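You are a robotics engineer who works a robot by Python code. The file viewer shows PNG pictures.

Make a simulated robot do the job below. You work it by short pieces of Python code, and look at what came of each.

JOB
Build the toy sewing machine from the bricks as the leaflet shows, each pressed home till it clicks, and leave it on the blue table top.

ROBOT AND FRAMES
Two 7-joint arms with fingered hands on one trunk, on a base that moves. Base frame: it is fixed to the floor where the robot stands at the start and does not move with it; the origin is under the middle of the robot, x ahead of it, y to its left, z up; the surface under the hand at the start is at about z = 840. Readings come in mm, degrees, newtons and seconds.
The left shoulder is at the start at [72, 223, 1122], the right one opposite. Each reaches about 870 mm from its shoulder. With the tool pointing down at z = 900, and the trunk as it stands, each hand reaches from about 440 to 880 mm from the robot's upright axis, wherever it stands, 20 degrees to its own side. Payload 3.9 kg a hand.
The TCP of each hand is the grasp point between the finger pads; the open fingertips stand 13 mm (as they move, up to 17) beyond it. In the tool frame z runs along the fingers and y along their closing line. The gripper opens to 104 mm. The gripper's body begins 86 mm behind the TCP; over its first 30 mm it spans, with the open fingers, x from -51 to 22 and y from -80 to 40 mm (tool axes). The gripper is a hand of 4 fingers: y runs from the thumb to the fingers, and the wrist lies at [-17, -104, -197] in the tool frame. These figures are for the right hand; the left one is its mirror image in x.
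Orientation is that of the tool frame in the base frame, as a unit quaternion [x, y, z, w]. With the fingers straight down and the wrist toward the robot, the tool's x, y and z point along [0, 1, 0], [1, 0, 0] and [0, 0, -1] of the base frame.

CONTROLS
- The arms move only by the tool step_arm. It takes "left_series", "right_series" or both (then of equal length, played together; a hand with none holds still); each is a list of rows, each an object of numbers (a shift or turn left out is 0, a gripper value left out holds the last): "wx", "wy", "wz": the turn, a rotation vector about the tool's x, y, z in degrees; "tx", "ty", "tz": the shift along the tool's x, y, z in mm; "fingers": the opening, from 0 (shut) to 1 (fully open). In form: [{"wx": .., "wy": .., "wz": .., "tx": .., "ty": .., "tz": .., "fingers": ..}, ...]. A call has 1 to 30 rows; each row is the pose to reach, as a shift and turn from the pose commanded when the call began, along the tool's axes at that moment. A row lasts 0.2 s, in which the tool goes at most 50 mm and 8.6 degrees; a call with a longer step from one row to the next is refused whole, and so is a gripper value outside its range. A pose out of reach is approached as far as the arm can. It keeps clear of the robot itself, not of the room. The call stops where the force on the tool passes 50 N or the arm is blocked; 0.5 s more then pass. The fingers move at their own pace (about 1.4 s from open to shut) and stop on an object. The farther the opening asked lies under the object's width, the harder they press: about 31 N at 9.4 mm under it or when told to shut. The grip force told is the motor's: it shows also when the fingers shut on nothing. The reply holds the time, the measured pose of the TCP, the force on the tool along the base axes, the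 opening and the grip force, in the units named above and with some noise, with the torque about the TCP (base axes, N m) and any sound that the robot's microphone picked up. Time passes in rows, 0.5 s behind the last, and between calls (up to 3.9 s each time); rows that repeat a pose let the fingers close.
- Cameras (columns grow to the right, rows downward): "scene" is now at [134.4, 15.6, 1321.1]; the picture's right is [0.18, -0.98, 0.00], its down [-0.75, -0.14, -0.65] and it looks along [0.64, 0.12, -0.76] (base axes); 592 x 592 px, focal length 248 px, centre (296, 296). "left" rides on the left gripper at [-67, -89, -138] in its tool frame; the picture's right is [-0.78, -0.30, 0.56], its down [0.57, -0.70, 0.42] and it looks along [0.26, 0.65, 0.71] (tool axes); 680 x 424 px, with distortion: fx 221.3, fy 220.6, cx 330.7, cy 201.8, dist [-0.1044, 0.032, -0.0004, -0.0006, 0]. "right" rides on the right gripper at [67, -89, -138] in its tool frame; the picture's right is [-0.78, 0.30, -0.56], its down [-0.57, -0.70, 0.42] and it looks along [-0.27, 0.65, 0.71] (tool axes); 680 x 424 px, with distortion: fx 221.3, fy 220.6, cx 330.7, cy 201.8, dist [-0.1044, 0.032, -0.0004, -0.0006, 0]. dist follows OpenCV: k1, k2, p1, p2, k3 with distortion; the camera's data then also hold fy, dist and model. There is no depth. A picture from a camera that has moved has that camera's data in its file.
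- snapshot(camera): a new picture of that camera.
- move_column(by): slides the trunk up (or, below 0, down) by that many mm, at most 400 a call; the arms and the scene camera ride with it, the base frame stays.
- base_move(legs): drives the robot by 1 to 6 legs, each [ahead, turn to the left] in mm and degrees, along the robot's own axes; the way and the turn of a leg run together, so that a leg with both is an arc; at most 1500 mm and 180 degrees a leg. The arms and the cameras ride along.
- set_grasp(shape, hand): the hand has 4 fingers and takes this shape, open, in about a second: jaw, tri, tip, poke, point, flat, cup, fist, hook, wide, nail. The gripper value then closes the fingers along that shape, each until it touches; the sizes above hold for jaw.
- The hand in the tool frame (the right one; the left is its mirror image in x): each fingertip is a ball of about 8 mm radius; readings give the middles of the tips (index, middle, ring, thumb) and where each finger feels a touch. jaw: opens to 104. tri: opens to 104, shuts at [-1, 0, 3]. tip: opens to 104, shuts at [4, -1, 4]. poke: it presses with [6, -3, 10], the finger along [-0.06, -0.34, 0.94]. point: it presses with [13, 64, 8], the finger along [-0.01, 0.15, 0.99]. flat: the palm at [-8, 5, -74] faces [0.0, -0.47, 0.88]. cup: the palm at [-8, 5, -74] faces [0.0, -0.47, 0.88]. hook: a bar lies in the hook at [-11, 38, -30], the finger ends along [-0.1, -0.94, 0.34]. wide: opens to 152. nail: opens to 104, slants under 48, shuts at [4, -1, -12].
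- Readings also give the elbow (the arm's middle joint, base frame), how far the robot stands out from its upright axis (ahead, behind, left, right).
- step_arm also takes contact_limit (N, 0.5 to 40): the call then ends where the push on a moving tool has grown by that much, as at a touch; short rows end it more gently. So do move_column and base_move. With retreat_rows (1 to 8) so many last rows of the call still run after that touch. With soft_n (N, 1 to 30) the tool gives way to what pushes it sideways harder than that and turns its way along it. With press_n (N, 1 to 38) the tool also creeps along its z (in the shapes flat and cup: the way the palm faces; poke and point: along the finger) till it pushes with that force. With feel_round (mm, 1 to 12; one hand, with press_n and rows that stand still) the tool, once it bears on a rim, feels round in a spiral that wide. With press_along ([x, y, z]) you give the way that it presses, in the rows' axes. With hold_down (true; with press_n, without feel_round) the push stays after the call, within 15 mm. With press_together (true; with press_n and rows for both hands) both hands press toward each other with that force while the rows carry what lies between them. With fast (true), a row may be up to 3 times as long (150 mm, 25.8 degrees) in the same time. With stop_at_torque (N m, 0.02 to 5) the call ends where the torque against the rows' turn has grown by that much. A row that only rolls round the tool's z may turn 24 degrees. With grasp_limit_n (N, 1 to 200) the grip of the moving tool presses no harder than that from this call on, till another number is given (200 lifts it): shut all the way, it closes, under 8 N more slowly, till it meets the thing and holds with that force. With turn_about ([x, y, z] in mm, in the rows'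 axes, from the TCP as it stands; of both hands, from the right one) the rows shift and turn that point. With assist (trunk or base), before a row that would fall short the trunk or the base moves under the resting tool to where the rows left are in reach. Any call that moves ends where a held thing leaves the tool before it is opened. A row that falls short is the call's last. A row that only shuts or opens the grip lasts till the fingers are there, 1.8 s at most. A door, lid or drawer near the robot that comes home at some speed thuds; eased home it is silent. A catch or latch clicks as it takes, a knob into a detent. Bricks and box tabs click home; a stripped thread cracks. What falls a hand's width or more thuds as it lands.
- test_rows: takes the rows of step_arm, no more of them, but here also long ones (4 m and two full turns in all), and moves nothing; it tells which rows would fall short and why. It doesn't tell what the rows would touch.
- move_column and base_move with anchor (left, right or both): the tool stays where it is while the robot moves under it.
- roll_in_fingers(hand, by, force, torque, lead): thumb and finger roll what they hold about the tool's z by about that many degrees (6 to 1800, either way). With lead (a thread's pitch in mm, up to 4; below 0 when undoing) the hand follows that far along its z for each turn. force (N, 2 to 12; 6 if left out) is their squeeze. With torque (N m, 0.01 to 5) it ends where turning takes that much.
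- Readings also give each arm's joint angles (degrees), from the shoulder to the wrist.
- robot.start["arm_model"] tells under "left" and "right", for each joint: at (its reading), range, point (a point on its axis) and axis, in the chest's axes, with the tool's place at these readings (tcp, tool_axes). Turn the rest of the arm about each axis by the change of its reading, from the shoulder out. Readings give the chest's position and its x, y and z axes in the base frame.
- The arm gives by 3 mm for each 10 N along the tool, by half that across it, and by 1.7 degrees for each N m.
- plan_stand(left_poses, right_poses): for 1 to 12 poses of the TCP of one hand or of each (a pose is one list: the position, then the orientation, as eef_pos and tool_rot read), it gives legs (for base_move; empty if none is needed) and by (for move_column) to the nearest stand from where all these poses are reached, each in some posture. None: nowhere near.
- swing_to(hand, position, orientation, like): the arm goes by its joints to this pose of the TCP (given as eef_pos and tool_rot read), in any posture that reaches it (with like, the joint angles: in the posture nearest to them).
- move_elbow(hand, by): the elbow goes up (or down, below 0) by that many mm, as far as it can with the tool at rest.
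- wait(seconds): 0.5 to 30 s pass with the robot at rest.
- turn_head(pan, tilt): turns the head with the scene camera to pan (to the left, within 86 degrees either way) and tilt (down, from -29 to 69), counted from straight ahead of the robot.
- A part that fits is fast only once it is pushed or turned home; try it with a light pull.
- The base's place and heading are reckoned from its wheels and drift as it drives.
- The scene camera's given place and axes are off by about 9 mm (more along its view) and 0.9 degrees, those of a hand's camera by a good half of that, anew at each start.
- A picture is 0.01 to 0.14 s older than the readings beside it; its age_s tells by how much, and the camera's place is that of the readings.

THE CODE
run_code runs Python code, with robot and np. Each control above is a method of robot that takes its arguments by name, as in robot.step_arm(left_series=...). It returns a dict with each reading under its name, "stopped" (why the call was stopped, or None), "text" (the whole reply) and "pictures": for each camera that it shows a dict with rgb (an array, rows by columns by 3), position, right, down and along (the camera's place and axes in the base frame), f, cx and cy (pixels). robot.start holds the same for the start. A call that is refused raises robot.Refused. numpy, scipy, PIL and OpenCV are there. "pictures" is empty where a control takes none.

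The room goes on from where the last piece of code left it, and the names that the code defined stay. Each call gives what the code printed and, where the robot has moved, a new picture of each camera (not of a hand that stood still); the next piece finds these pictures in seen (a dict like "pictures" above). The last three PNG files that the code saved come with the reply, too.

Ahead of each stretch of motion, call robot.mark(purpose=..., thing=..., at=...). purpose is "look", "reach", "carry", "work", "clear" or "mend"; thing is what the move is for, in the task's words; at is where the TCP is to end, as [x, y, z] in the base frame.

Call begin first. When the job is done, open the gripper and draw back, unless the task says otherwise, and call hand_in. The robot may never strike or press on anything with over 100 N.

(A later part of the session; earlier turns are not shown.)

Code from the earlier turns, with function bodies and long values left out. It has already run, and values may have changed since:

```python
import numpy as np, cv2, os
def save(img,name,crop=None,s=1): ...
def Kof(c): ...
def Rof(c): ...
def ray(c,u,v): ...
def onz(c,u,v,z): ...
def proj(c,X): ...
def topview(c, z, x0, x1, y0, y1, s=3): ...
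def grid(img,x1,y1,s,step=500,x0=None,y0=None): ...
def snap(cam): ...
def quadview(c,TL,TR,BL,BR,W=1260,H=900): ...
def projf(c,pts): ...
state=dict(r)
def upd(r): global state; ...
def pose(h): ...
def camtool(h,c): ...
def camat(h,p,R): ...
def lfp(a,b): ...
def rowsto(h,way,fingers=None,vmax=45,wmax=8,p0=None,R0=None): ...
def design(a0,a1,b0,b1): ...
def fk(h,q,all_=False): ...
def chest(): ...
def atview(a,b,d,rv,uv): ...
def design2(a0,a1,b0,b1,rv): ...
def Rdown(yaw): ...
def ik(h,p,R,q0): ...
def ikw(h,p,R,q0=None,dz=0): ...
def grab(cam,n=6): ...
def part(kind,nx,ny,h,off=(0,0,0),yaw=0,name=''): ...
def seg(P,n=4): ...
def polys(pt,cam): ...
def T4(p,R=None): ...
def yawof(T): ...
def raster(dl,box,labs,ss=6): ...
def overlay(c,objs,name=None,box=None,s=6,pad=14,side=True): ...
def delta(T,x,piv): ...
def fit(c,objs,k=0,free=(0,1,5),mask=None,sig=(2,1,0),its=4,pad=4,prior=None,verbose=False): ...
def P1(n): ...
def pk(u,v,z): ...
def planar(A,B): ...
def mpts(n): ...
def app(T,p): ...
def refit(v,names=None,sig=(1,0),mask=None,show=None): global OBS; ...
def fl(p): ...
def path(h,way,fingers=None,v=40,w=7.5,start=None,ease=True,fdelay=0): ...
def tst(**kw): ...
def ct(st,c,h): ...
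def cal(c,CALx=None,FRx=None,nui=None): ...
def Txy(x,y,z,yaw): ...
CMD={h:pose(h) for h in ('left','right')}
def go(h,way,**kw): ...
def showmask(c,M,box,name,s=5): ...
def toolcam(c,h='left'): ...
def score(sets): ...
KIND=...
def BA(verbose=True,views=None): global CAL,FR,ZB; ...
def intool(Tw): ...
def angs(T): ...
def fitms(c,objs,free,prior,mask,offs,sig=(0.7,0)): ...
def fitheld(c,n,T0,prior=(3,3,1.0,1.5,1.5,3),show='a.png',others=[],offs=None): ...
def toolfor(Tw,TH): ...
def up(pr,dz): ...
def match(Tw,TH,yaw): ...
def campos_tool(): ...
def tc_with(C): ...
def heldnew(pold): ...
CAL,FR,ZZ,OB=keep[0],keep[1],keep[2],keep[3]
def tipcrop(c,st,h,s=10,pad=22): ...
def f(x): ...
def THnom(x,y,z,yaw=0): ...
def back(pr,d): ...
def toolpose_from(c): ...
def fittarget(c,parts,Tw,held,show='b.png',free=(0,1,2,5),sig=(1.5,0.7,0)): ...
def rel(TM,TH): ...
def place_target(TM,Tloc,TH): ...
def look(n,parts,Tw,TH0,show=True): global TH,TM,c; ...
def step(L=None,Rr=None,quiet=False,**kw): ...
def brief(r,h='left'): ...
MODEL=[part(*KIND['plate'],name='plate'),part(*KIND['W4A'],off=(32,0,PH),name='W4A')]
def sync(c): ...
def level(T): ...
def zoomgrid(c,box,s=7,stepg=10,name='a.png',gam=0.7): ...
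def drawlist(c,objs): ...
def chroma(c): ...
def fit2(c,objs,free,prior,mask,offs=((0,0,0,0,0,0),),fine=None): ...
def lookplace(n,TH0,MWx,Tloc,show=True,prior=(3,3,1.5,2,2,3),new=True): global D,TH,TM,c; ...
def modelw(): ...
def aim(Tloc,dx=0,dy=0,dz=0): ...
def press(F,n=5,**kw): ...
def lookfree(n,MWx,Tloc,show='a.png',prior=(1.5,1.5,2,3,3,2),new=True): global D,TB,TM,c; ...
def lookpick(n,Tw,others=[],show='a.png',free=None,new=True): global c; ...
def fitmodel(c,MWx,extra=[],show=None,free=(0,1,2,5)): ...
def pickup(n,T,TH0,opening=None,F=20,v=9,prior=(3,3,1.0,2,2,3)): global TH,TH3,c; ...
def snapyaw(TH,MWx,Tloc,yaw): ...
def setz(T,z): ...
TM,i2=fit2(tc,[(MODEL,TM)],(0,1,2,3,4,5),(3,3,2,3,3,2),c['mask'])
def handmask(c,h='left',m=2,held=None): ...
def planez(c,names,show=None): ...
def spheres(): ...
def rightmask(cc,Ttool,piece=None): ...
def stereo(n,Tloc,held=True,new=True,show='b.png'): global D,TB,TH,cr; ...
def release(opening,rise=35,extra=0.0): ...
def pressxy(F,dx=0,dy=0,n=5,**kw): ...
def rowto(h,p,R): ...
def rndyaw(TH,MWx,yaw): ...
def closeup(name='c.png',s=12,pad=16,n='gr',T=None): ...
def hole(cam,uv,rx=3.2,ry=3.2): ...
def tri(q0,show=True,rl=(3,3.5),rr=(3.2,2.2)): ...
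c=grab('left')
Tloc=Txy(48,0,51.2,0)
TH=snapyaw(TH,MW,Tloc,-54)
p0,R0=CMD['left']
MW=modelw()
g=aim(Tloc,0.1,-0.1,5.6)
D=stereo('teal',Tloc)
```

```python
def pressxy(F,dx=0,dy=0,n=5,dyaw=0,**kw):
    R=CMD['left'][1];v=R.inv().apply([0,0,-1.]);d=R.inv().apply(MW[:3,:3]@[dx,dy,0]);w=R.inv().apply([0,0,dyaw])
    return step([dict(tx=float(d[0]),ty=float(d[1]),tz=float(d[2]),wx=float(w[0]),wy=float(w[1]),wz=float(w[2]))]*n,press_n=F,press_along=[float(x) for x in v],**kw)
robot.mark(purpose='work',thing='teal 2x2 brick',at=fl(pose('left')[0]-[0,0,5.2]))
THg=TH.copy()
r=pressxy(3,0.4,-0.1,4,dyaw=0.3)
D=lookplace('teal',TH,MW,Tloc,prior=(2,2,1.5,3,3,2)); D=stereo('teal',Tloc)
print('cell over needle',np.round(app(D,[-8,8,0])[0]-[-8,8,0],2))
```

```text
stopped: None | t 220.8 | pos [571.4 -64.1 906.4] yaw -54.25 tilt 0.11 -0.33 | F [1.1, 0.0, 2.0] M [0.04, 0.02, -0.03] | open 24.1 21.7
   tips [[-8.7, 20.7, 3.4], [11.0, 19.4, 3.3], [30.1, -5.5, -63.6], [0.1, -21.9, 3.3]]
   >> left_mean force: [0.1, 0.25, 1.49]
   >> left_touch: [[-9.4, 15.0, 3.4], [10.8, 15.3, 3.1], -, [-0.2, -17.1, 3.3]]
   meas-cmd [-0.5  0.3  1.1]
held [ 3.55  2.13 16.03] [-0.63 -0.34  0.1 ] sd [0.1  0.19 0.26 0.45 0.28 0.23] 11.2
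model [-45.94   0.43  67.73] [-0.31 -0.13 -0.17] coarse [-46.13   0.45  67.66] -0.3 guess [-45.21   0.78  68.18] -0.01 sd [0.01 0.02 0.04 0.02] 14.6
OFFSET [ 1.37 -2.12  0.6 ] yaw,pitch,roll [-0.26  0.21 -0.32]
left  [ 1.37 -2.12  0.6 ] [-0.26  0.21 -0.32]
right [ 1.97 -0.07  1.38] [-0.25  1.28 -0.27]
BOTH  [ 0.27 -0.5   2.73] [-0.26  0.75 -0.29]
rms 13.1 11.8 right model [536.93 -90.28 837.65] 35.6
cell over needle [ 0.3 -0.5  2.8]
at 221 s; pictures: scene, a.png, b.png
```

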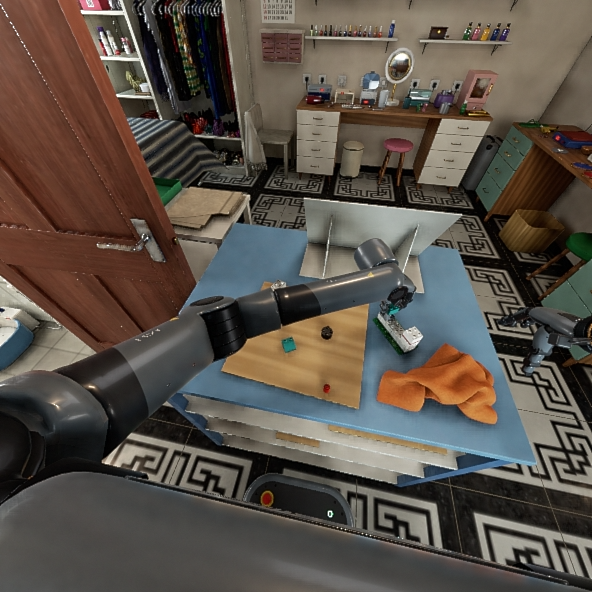

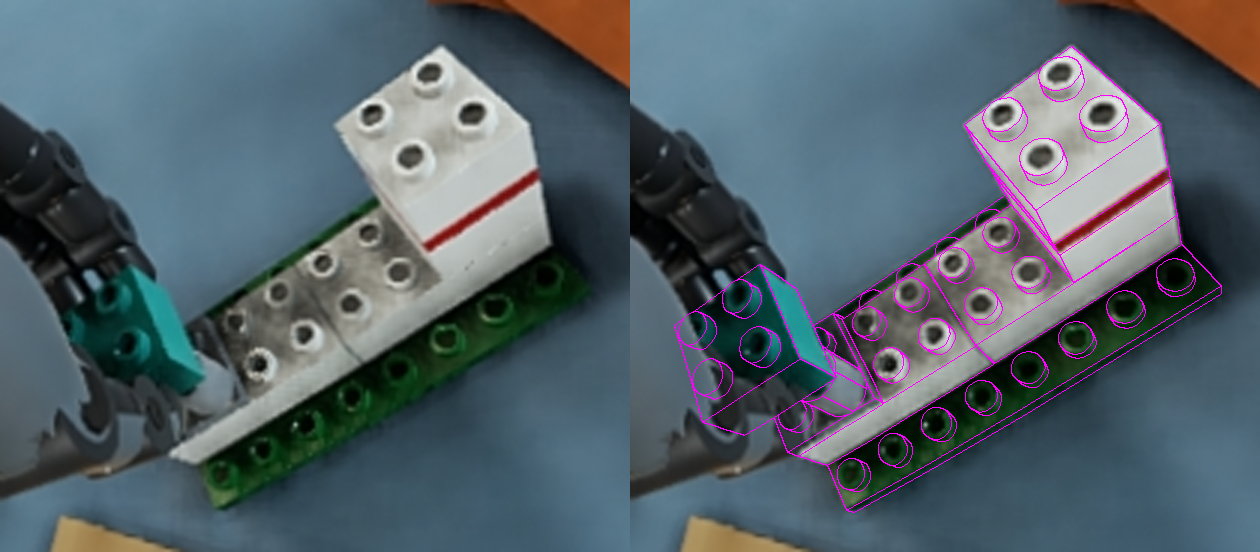

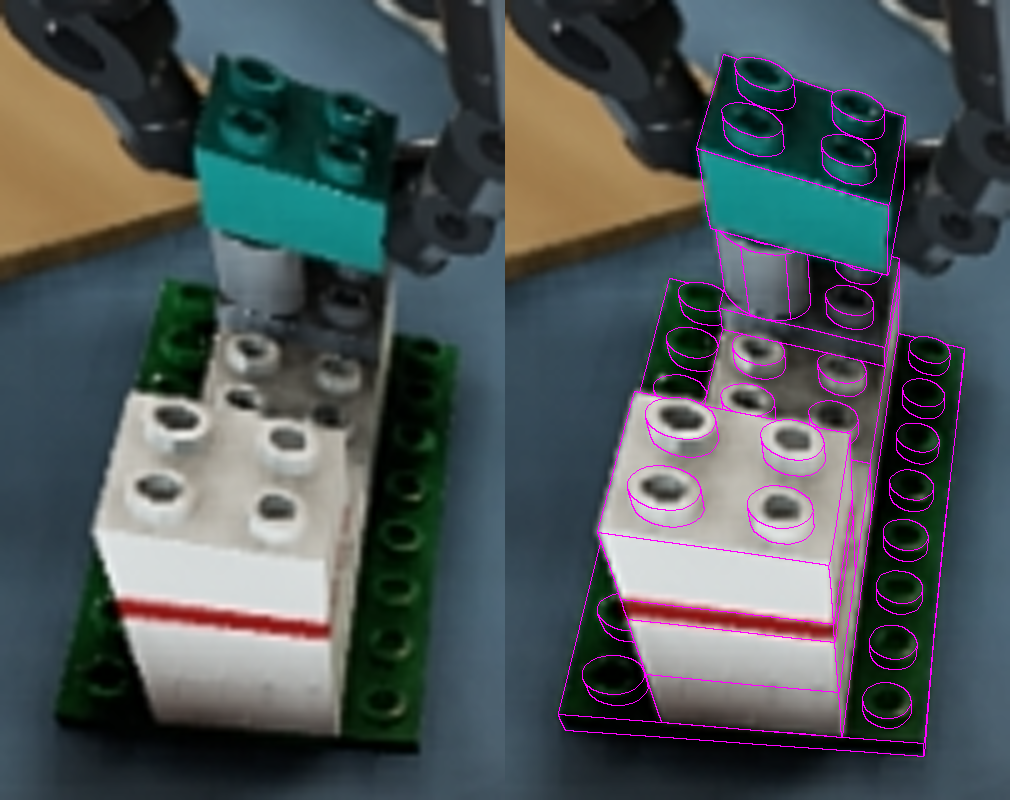

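```python
r=pressxy(16,0,0.1,6,grasp_limit_n=25)
D=lookplace('teal',TH,MW,Tloc,prior=(2,2,1.5,3,3,2)); D=stereo('teal',Tloc)
print('cell over needle',np.round(app(D,[-8,8,0])[0]-[-8,8,0],2))
```

```text
stopped: None | t 222.2 | pos [573.  -64.3 903.1] yaw -54.36 tilt 0.29 0.21 | F [1.0, 2.1, 15.8] M [0.02, 0.06, 0.03] | open 23.9 25.3
   tips [[-8.7, 20.7, 3.4], [11.0, 19.4, 3.3], [29.8, -4.1, -65.3], [0.6, -22.2, 2.6]]
   >> left_mean force: [0.41, 1.74, 12.52]
   >> left_touch: [[-8.9, 15.1, 3.9], [11.2, 15.1, 3.0], -, [0.7, -15.9, 3.0]]
   >> heard: click
   meas-cmd [1.1 0.  8.5]
held [ 3.59  1.19 14.9 ] [ 1.44 -1.32  0.07] sd [0.11 0.16 0.2  0.37 0.22 0.19] 11.3
model [-45.95  -0.07  64.38] [ 0.2  -0.32 -0.19] coarse [-46.25   0.25  64.91] -0.34 guess [-46.04   0.1   64.92] -0.07 sd [0.01 0.02 0.04 0.02] 14.6
OFFSET [ 1.26 -1.25 -1.44] yaw,pitch,roll [-0.25  1.    1.24]
left  [ 1.26 -1.25 -1.44] [-0.25  1.    1.24]
right [ 2.54  0.1  -1.66] [-0.46  2.39  0.81]
BOTH  [ 0.51 -0.25 -0.05] [-0.35  1.7   1.03]
rms 13.0 11.6 right model [537.37 -91.06 838.18] 35.55
cell over needle [ 0.6 -0.2  0.3]
at 222 s; pictures: scene, left, a.png, b.png
```

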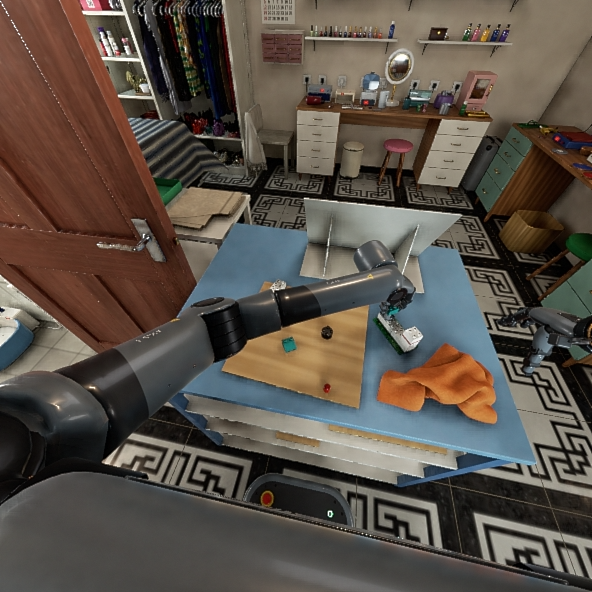

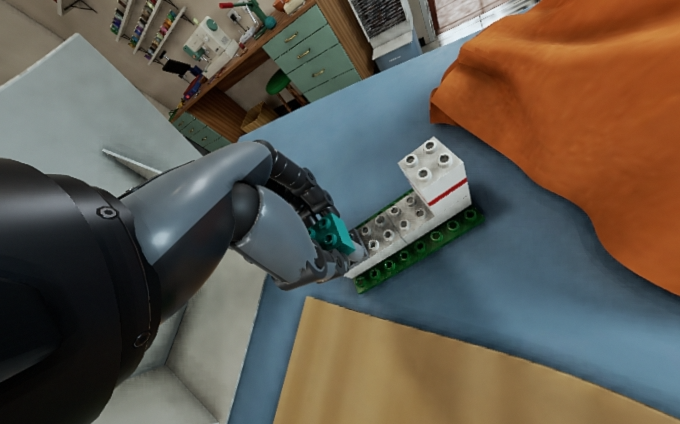

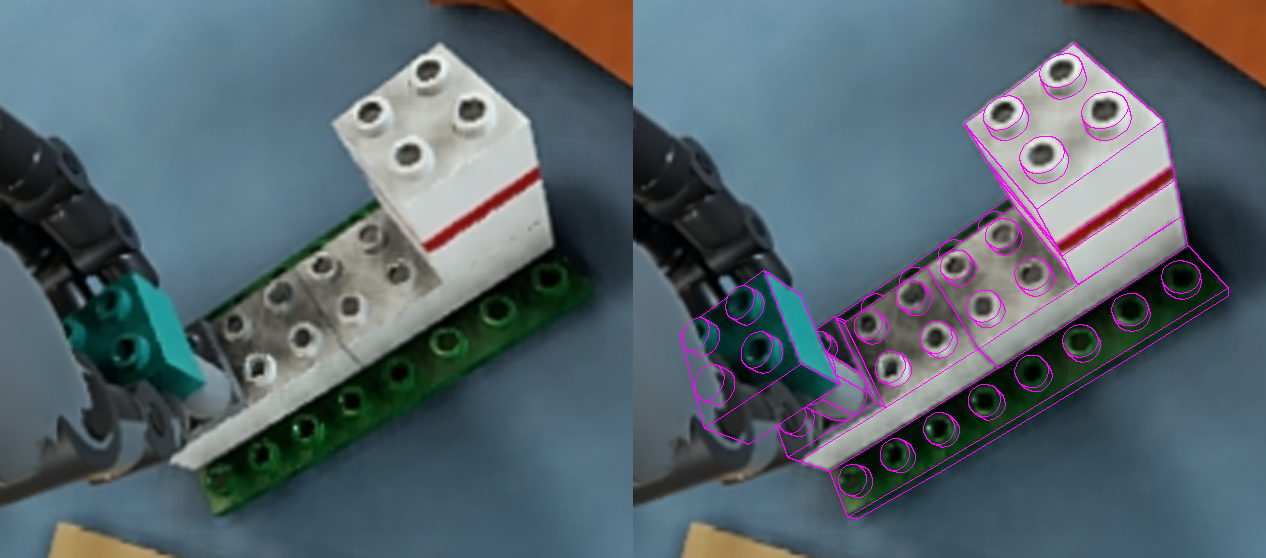

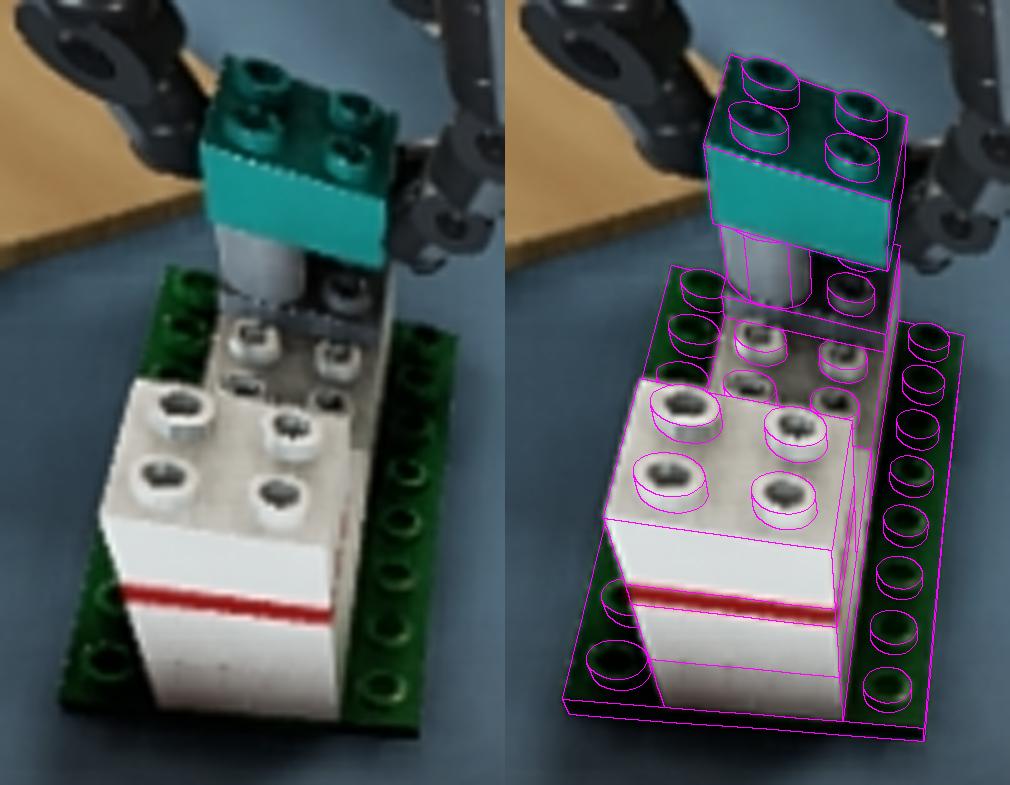

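```python
MW=level(T4(*pose('left'))@TM);MW[2,3]=838.4;print(MW[:3,3],yawof(MW))
MODEL.append(part(*KIND['teal'],off=(48,0,51.2),name='teal'))
cs=grab('scene',3)
def sray(u,v):
    d=np.array(cs['along'])+np.array(cs['right'])*(u-cs['cx'])/cs['f']+np.array(cs['down'])*(v-cs['cy'])/cs['f'];return np.array(cs['position']),d
def sz(u,v,z):
    o,d=sray(u,v);return o+d*(z-o[2])/d[2]
A=sz(0,278,8);B=sz(105,358,8);print(A,B)
nrm=np.cross(B-A,[0,0,1.]);nrm/=np.linalg.norm(nrm)
for u,v in ((196,285),(170,225),(80,10),(145,240)):
    o,d=sray(u,v);print((u,v),o+d*((A-o)@nrm)/(d@nrm))
TH0=THnom(0.8,1.4,16.8,0.0)
Tw=match(OB['W8'],TH0,-106);g=toolfor(Tw,TH0);print(g[0],g[1].apply([0,1,0]),yawof(Tw))
print(robot.test_rows(left_series=[rowto('left',[572,-62,950],Rdown(-54)),rowto('left',[575,100,930],Rdown(-80)),rowto('left',*up(g,40)),rowto('left',*g)])['text'])
print(state['left_elbow'])
save(cs['rgb'],'a.png',(0,150,300,450),4)
```

```text
[536.  -91.  838.4] 35.82417872143498
[ 942.1 2749.6    8. ] [ 520.1 1430.4    8. ]
(196, 285) [  99.3  114.5 1442. ]
(170, 225) [  99.2  114.4 1446.3]
(80, 10) [  99.1  114.2 1452.9]
(145, 240) [ 100.2  117.6 1444.1]
[579.9 292.1 862.2] [-0.3 -1.   0. ] -16.5
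every row is in reach
left fingertips at the last pose, as now bent (base frame): [[565.0, 276.0, 857.0], [584.0, 270.0, 857.0], [609.0, 288.0, 926.0], [586.0, 314.0, 858.0]]
[280.3, 281.6, 1108.9]
at 222 s; pictures: scene, a.png
```

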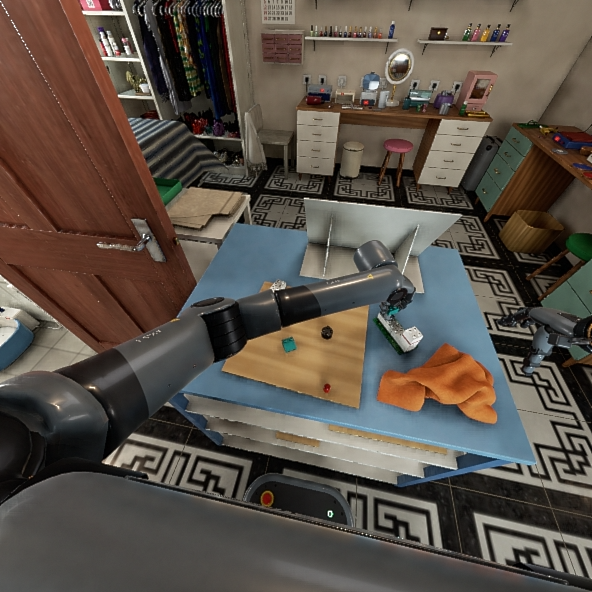

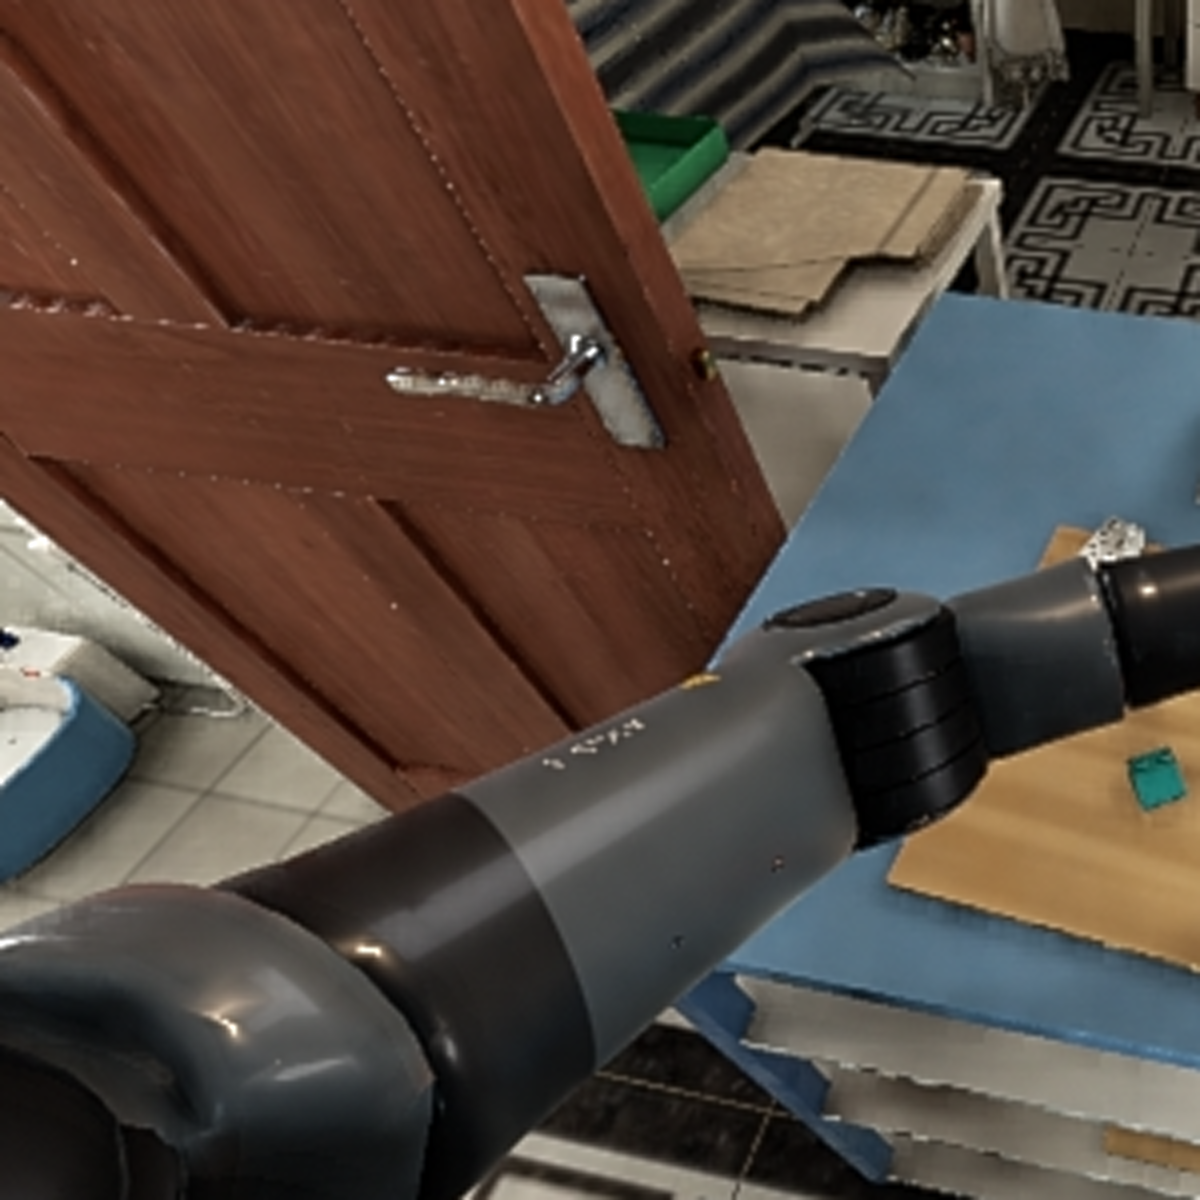

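```python
for z in (950,1000,1050):print(z,'latch',sz(176,241,z).round(),'handle root',sz(146,238,z).round(),'lever end',sz(98,245,z).round())
print('hinge foot',sz(105,358,8).round(),sz(120,368,8).round())
q=ikw('left',*g);print(q)
print(state['chest position'])
```

```text
950 latch [648. 630. 950.] handle root [640. 735. 950.] lever end [574. 863. 950.]
1000 latch [ 592.  578. 1000.] handle root [ 586.  673. 1000.] lever end [ 526.  788. 1000.]
1050 latch [ 537.  526. 1050.] handle root [ 531.  610. 1050.] lever end [ 478.  713. 1050.]
hinge foot [ 520. 1430.    8.] [ 483. 1295.    8.]
(array([ 59.4,  32. , -51.3,  44.7, 102.5, -83.5, -95.1]), np.float64(0.0033825336274360207), np.float64(31.46002143072181))
[-41.4, 85.2, 1254.8]
at 222 s; pictures: none, as the robot has not moved
```

```python
robot.mark(purpose='clear',thing='teal 2x2 brick',at=fl(pose('left')[0]+[0,0,38]))
r=step(release(46/104,38,extra=0.8))
robot.mark(purpose='reach',thing='white 2x8 brick',at=fl(g[0]))
r=step(go('left',[(np.array([555,60,942.]),Rdown(-70)),(np.array([562,220,925.]),Rdown(-96)),up(g,48),up(g,29)],v=38,w=6))
print(state['left_joint angles'],state['left_elbow'])
T=lookpick('W8',Tw)
```

```text
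stopped: None | t 224.9 | pos [572.2 -64.7 940.4] yaw -54.36 tilt 0.18 -0.18 | F [-0.3, 0.8, -0.9] M [0.0, 0.0, -0.01] | open 45.6 0.1
   tips [[-9.9, 29.8, 4.3], [11.4, 31.0, 4.5], [30.5, -7.0, -54.5], [-0.4, -31.2, 2.5]]
   meas-cmd [ 0.3 -0.4 -1.5]
stopped: None | t 227.7 | pos [579.2 293.5 892.1] yaw -106.32 tilt -0.21 0.15 | F [0.6, -0.4, -0.5] M [0.0, -0.01, 0.02] | open 45.6 0.1
   tips [[-9.9, 29.8, 4.3], [11.4, 31.0, 4.5], [30.5, -7.0, -54.5], [-0.4, -31.2, 2.5]]
   meas-cmd [-0.7  1.4  0.9]
[55.8, 33.6, -41.4, 52.7, 95.3, -88.5, -89.5] [278.7, 420.7, 1147.2]
pick W8 [ 0.17  3.47 45.64] [0.13 0.2  0.13] vs [ 1.76  2.24 46.08] [0.13 0.2  0.17] sd [0.04 0.07 0.11 0.06] 14.0
at 228 s; pictures: scene, left, a.png
```

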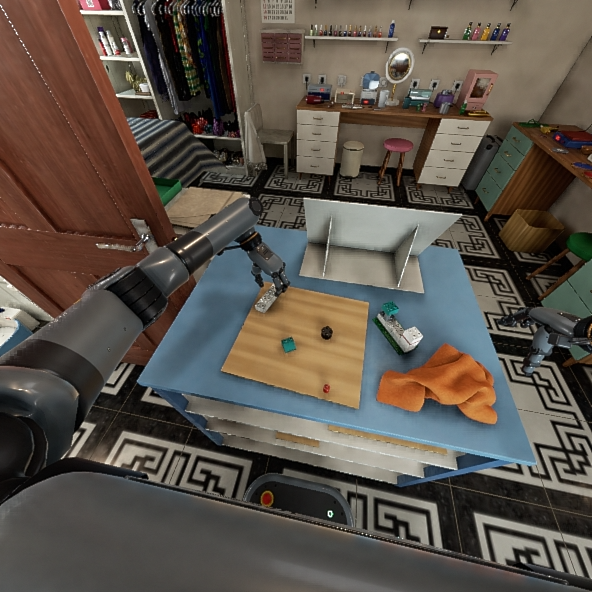

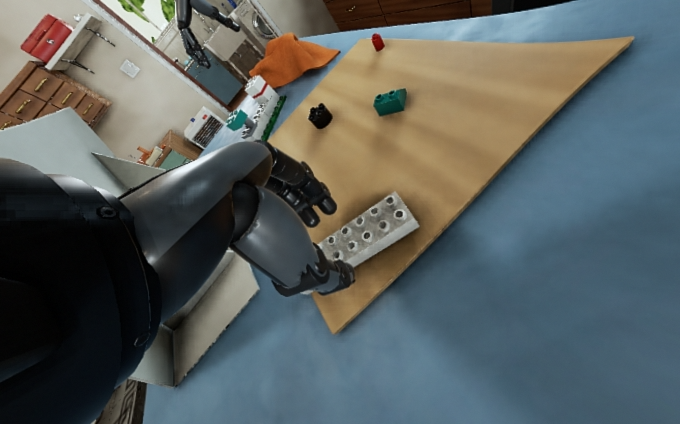

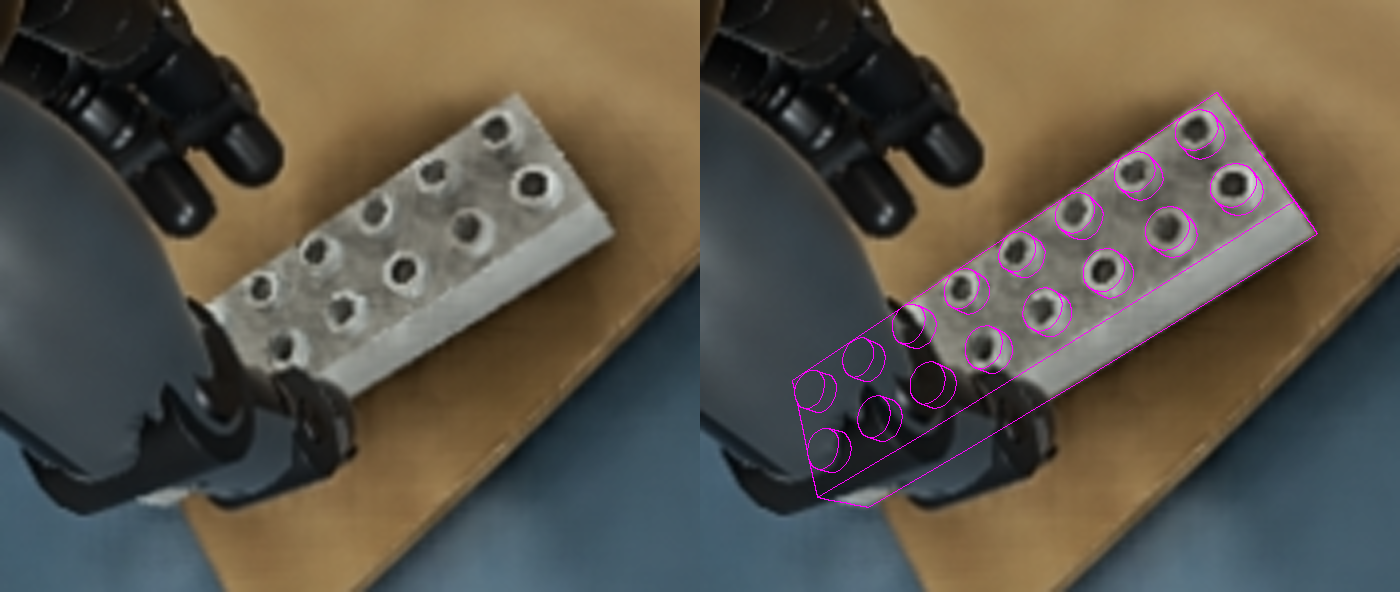

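```python
TH0=THnom(0.5,0.8,15.5,0.0)
r=pickup('W8',T,TH0,F=22)
```

```text
stopped: None | t 229.8 | pos [577.8 291.1 861.4] yaw -106.55 tilt -0.02 -0.11 | F [-1.0, 1.8, 0.9] M [-0.01, -0.03, 0.02] | open 27.6 4.3
   tips [[-8.9, 21.1, 4.0], [11.3, 20.6, 3.6], [30.5, -7.0, -54.5], [-0.5, -24.6, 3.7]]
   >> left_mean force: [-0.31, -0.1, 0.72]
   >> left_touch: [[-9.7, 16.7, 6.9], [10.8, 13.7, 4.0], -, [-1.2, -19.7, 6.3]]
   meas-cmd [-0.4  0.4  0.1]
held3 W8 [ 0.19 -0.   15.5 ] [ 0.    0.   -0.76] 16.2
held6 W8 [ 0.39  0.24 15.53] [-0.62  0.38 -0.93] sd [0.04 0.06 0.09 0.1  0.08 0.06] 16.1
at 230 s; pictures: scene, left, a.png
```

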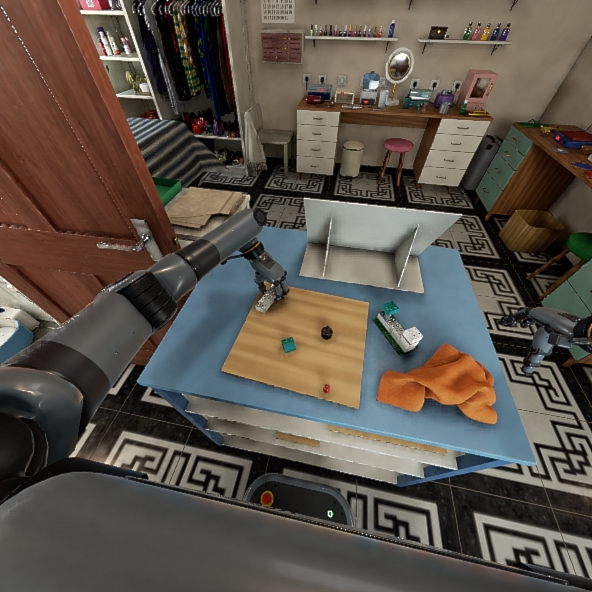

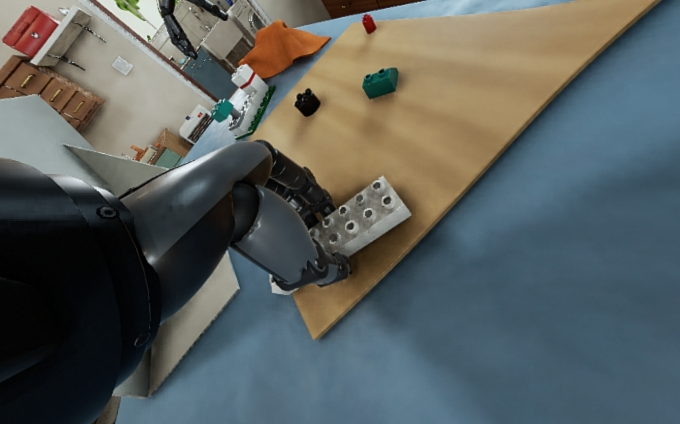

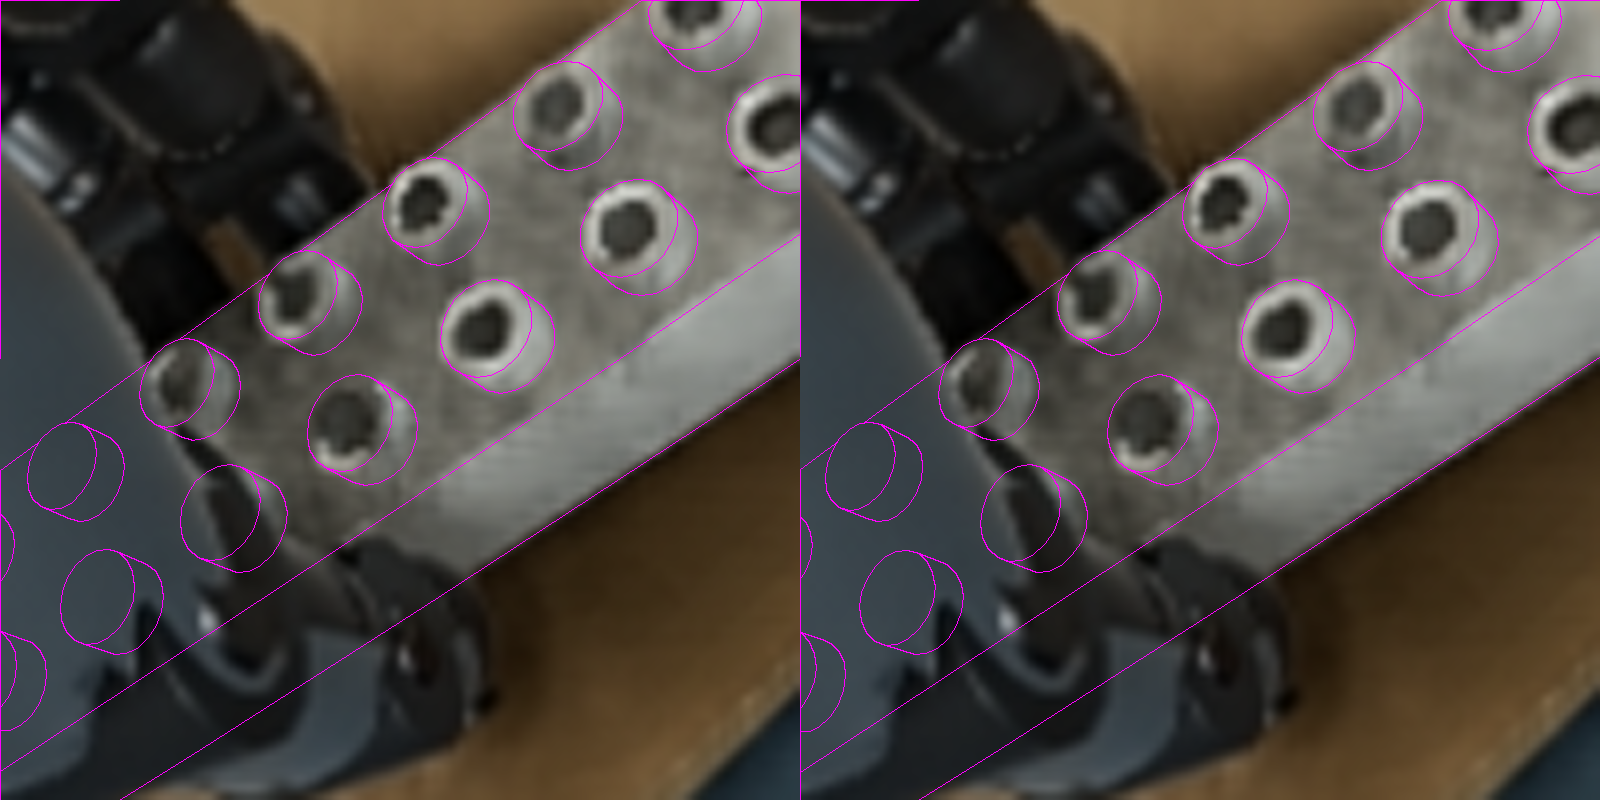

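```python
Tloc=Txy(0,0,70.4,0)
best=min((0,180),key=lambda a:abs((np.degrees(np.arctan2(*toolfor(MW@Tloc,TH@Txy(0,0,0,a))[1].apply([0,1,0])[[1,0]]))+54+180)%360-180));TH=TH@Txy(0,0,0,best)
g=toolfor(MW@Tloc,TH);print(g[0],g[1].apply([0,1,0]))
robot.mark(purpose='carry',thing='white 2x8 brick',at=fl(g[0]))
p0,R0=CMD['left']
rows=[dict(tz=-0.6,fingers=0.0),dict(tz=-0.9,fingers=0.0),dict(tz=-3.,fingers=0.0)]+go('left',[(p0+[0,0,18],R0),(p0+[-18,-35,55],Rdown(-102)),(np.array([530,60,952.]),Rdown(-70)),(g[0]+[0,25,30],g[1]),up(g,22),up(g,10)],v=38,w=6)
r=step(rows)
D=lookplace('W8',TH,MW,Tloc,prior=(2,2,1.5,2,2,2)); D=stereo('W8',Tloc)
```

```text
[535.7 -91.1 924.3] [ 0.6 -0.8 -0. ]
stopped: None | t 233.7 | pos [535.8 -91.2 932.4] yaw -55.20 tilt -0.08 -0.51 | F [-1.1, -0.6, 0.5] M [-0.03, 0.02, -0.01] | open 23.7 22.3
   tips [[-9.1, 19.2, 4.4], [11.0, 19.3, 4.2], [29.8, -5.1, -64.2], [0.1, -22.9, 3.6]]
   >> left_touch: [[-9.0, 14.6, 4.2], [11.3, 13.3, 4.4], -, [0.3, -17.5, 3.0]]
   meas-cmd [ 0.1 -0.1 -1.9]
held [ 0.73  0.08 14.96] [-0.16  0.78 -0.93] sd [0.03 0.06 0.08 0.11 0.07 0.05] 20.0
model [ 0.17 -0.25 95.54] [-0.54  0.14 -1.13] coarse [-0.04  0.12 96.14] -1.04 guess [ 0.89 -0.17 94.49] -1.07 sd [0.03 0.04 0.08 0.02] 13.4
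OFFSET [ 0.74 -1.1  10.18] yaw,pitch,roll [-0.2  -0.64  0.38]
left  [ 0.74 -1.1  10.18] [-0.2  -0.64  0.38]
right [ 0.62 -1.12  9.9 ] [-0.21 -1.06  0.79]
BOTH  [ 0.85 -1.19  9.82] [-0.2  -0.85  0.58]
rms 11.5 22.4 right model [535.54 -90.6  837.22] 35.63
at 234 s; pictures: scene, left, a.png, b.png
```

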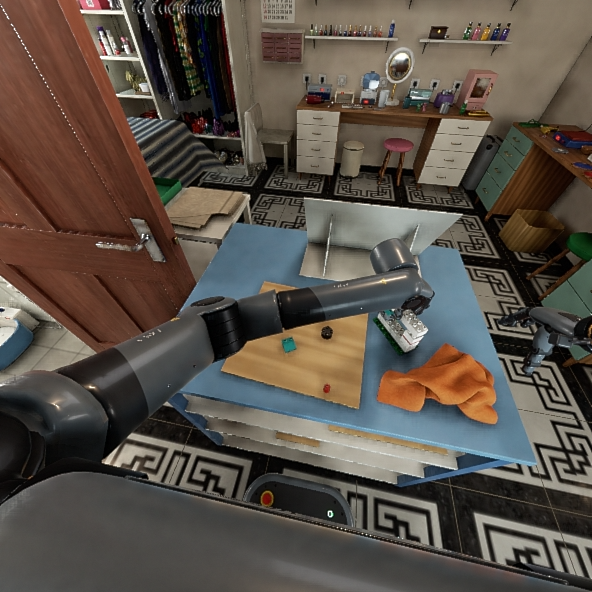

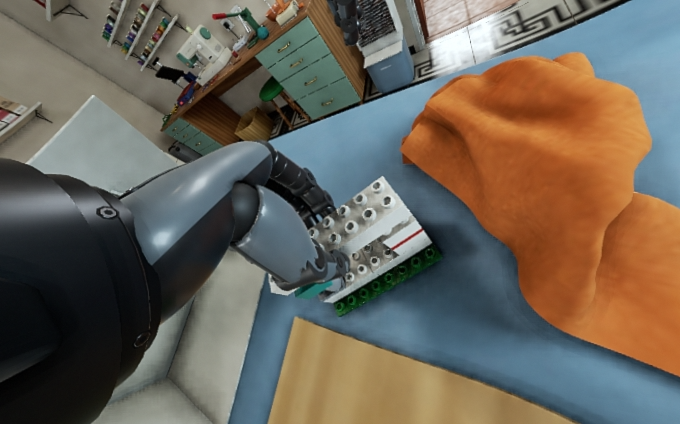

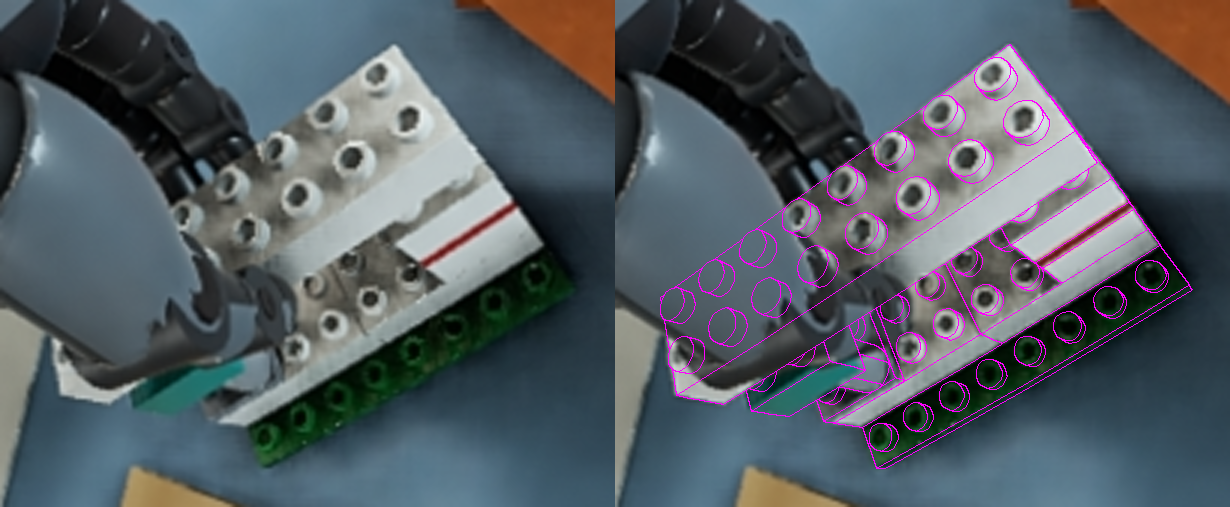

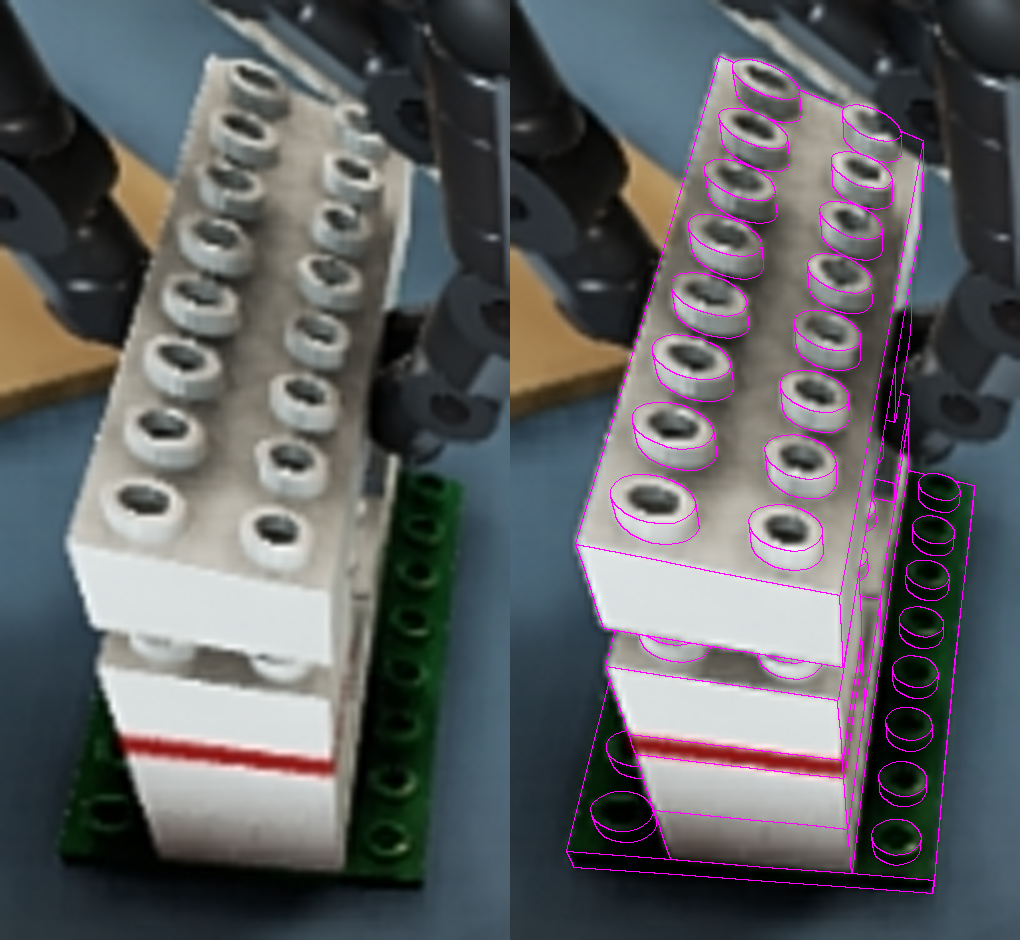

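```python
MW=modelw();print(MW[:3,3],yawof(MW))
g=aim(Tloc,0,0,5.5)
r=step(go('left',[g],v=3,w=2.5))
D=lookplace('W8',TH,MW,Tloc,prior=(2,2,1.5,2,2,2)); D=stereo('W8',Tloc)
def ends(D):print('ends',np.round(app(D,[[-48,0,0],[48,0,0]])-[[-48,0,0],[48,0,0]],2).tolist())
ends(D)
```

```text
[535.4 -91.4 837.3] 35.88294007663039
stopped: None | t 234.6 | pos [533.7 -91.3 928.9] yaw -54.84 tilt -1.16 -0.13 | F [-0.3, -0.1, -0.4] M [0.04, -0.02, 0.01] | open 23.7 22.0
   tips [[-9.1, 19.2, 4.4], [11.0, 19.3, 4.2], [29.8, -5.1, -64.2], [0.1, -22.9, 3.6]]
   >> left_touch: [[-8.6, 14.5, 3.7], [11.8, 14.1, 4.2], -, [0.1, -16.9, 3.7]]
   meas-cmd [-1.1  0.2  0.3]
held [ 0.79  0.24 15.05] [-0.6   0.81 -0.98] sd [0.03 0.05 0.08 0.12 0.07 0.06] 19.8
model [ 3.44  0.78 90.01] [-0.15  1.22 -0.62] coarse [ 3.48  1.21 91.25] -0.85 guess [ 3.09  0.76 91.21] -0.71 sd [0.03 0.04 0.09 0.02] 11.9
OFFSET [-1.05  0.36  4.6 ] yaw,pitch,roll [ 0.37  0.42 -0.44]
left  [-1.05  0.36  4.6 ] [ 0.37  0.42 -0.44]
right [-0.24  0.94  4.3 ] [ 0.24 -0.28  0.1 ]
BOTH  [-1.06  0.69  4.89] [ 0.3   0.07 -0.17]
rms 11.1 21.7 right model [535.62 -90.62 837.04] 35.63
ends [[-1.06, 0.44, 4.95], [-1.06, 0.95, 4.84]]
at 235 s; pictures: scene, left, a.png, b.png
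```

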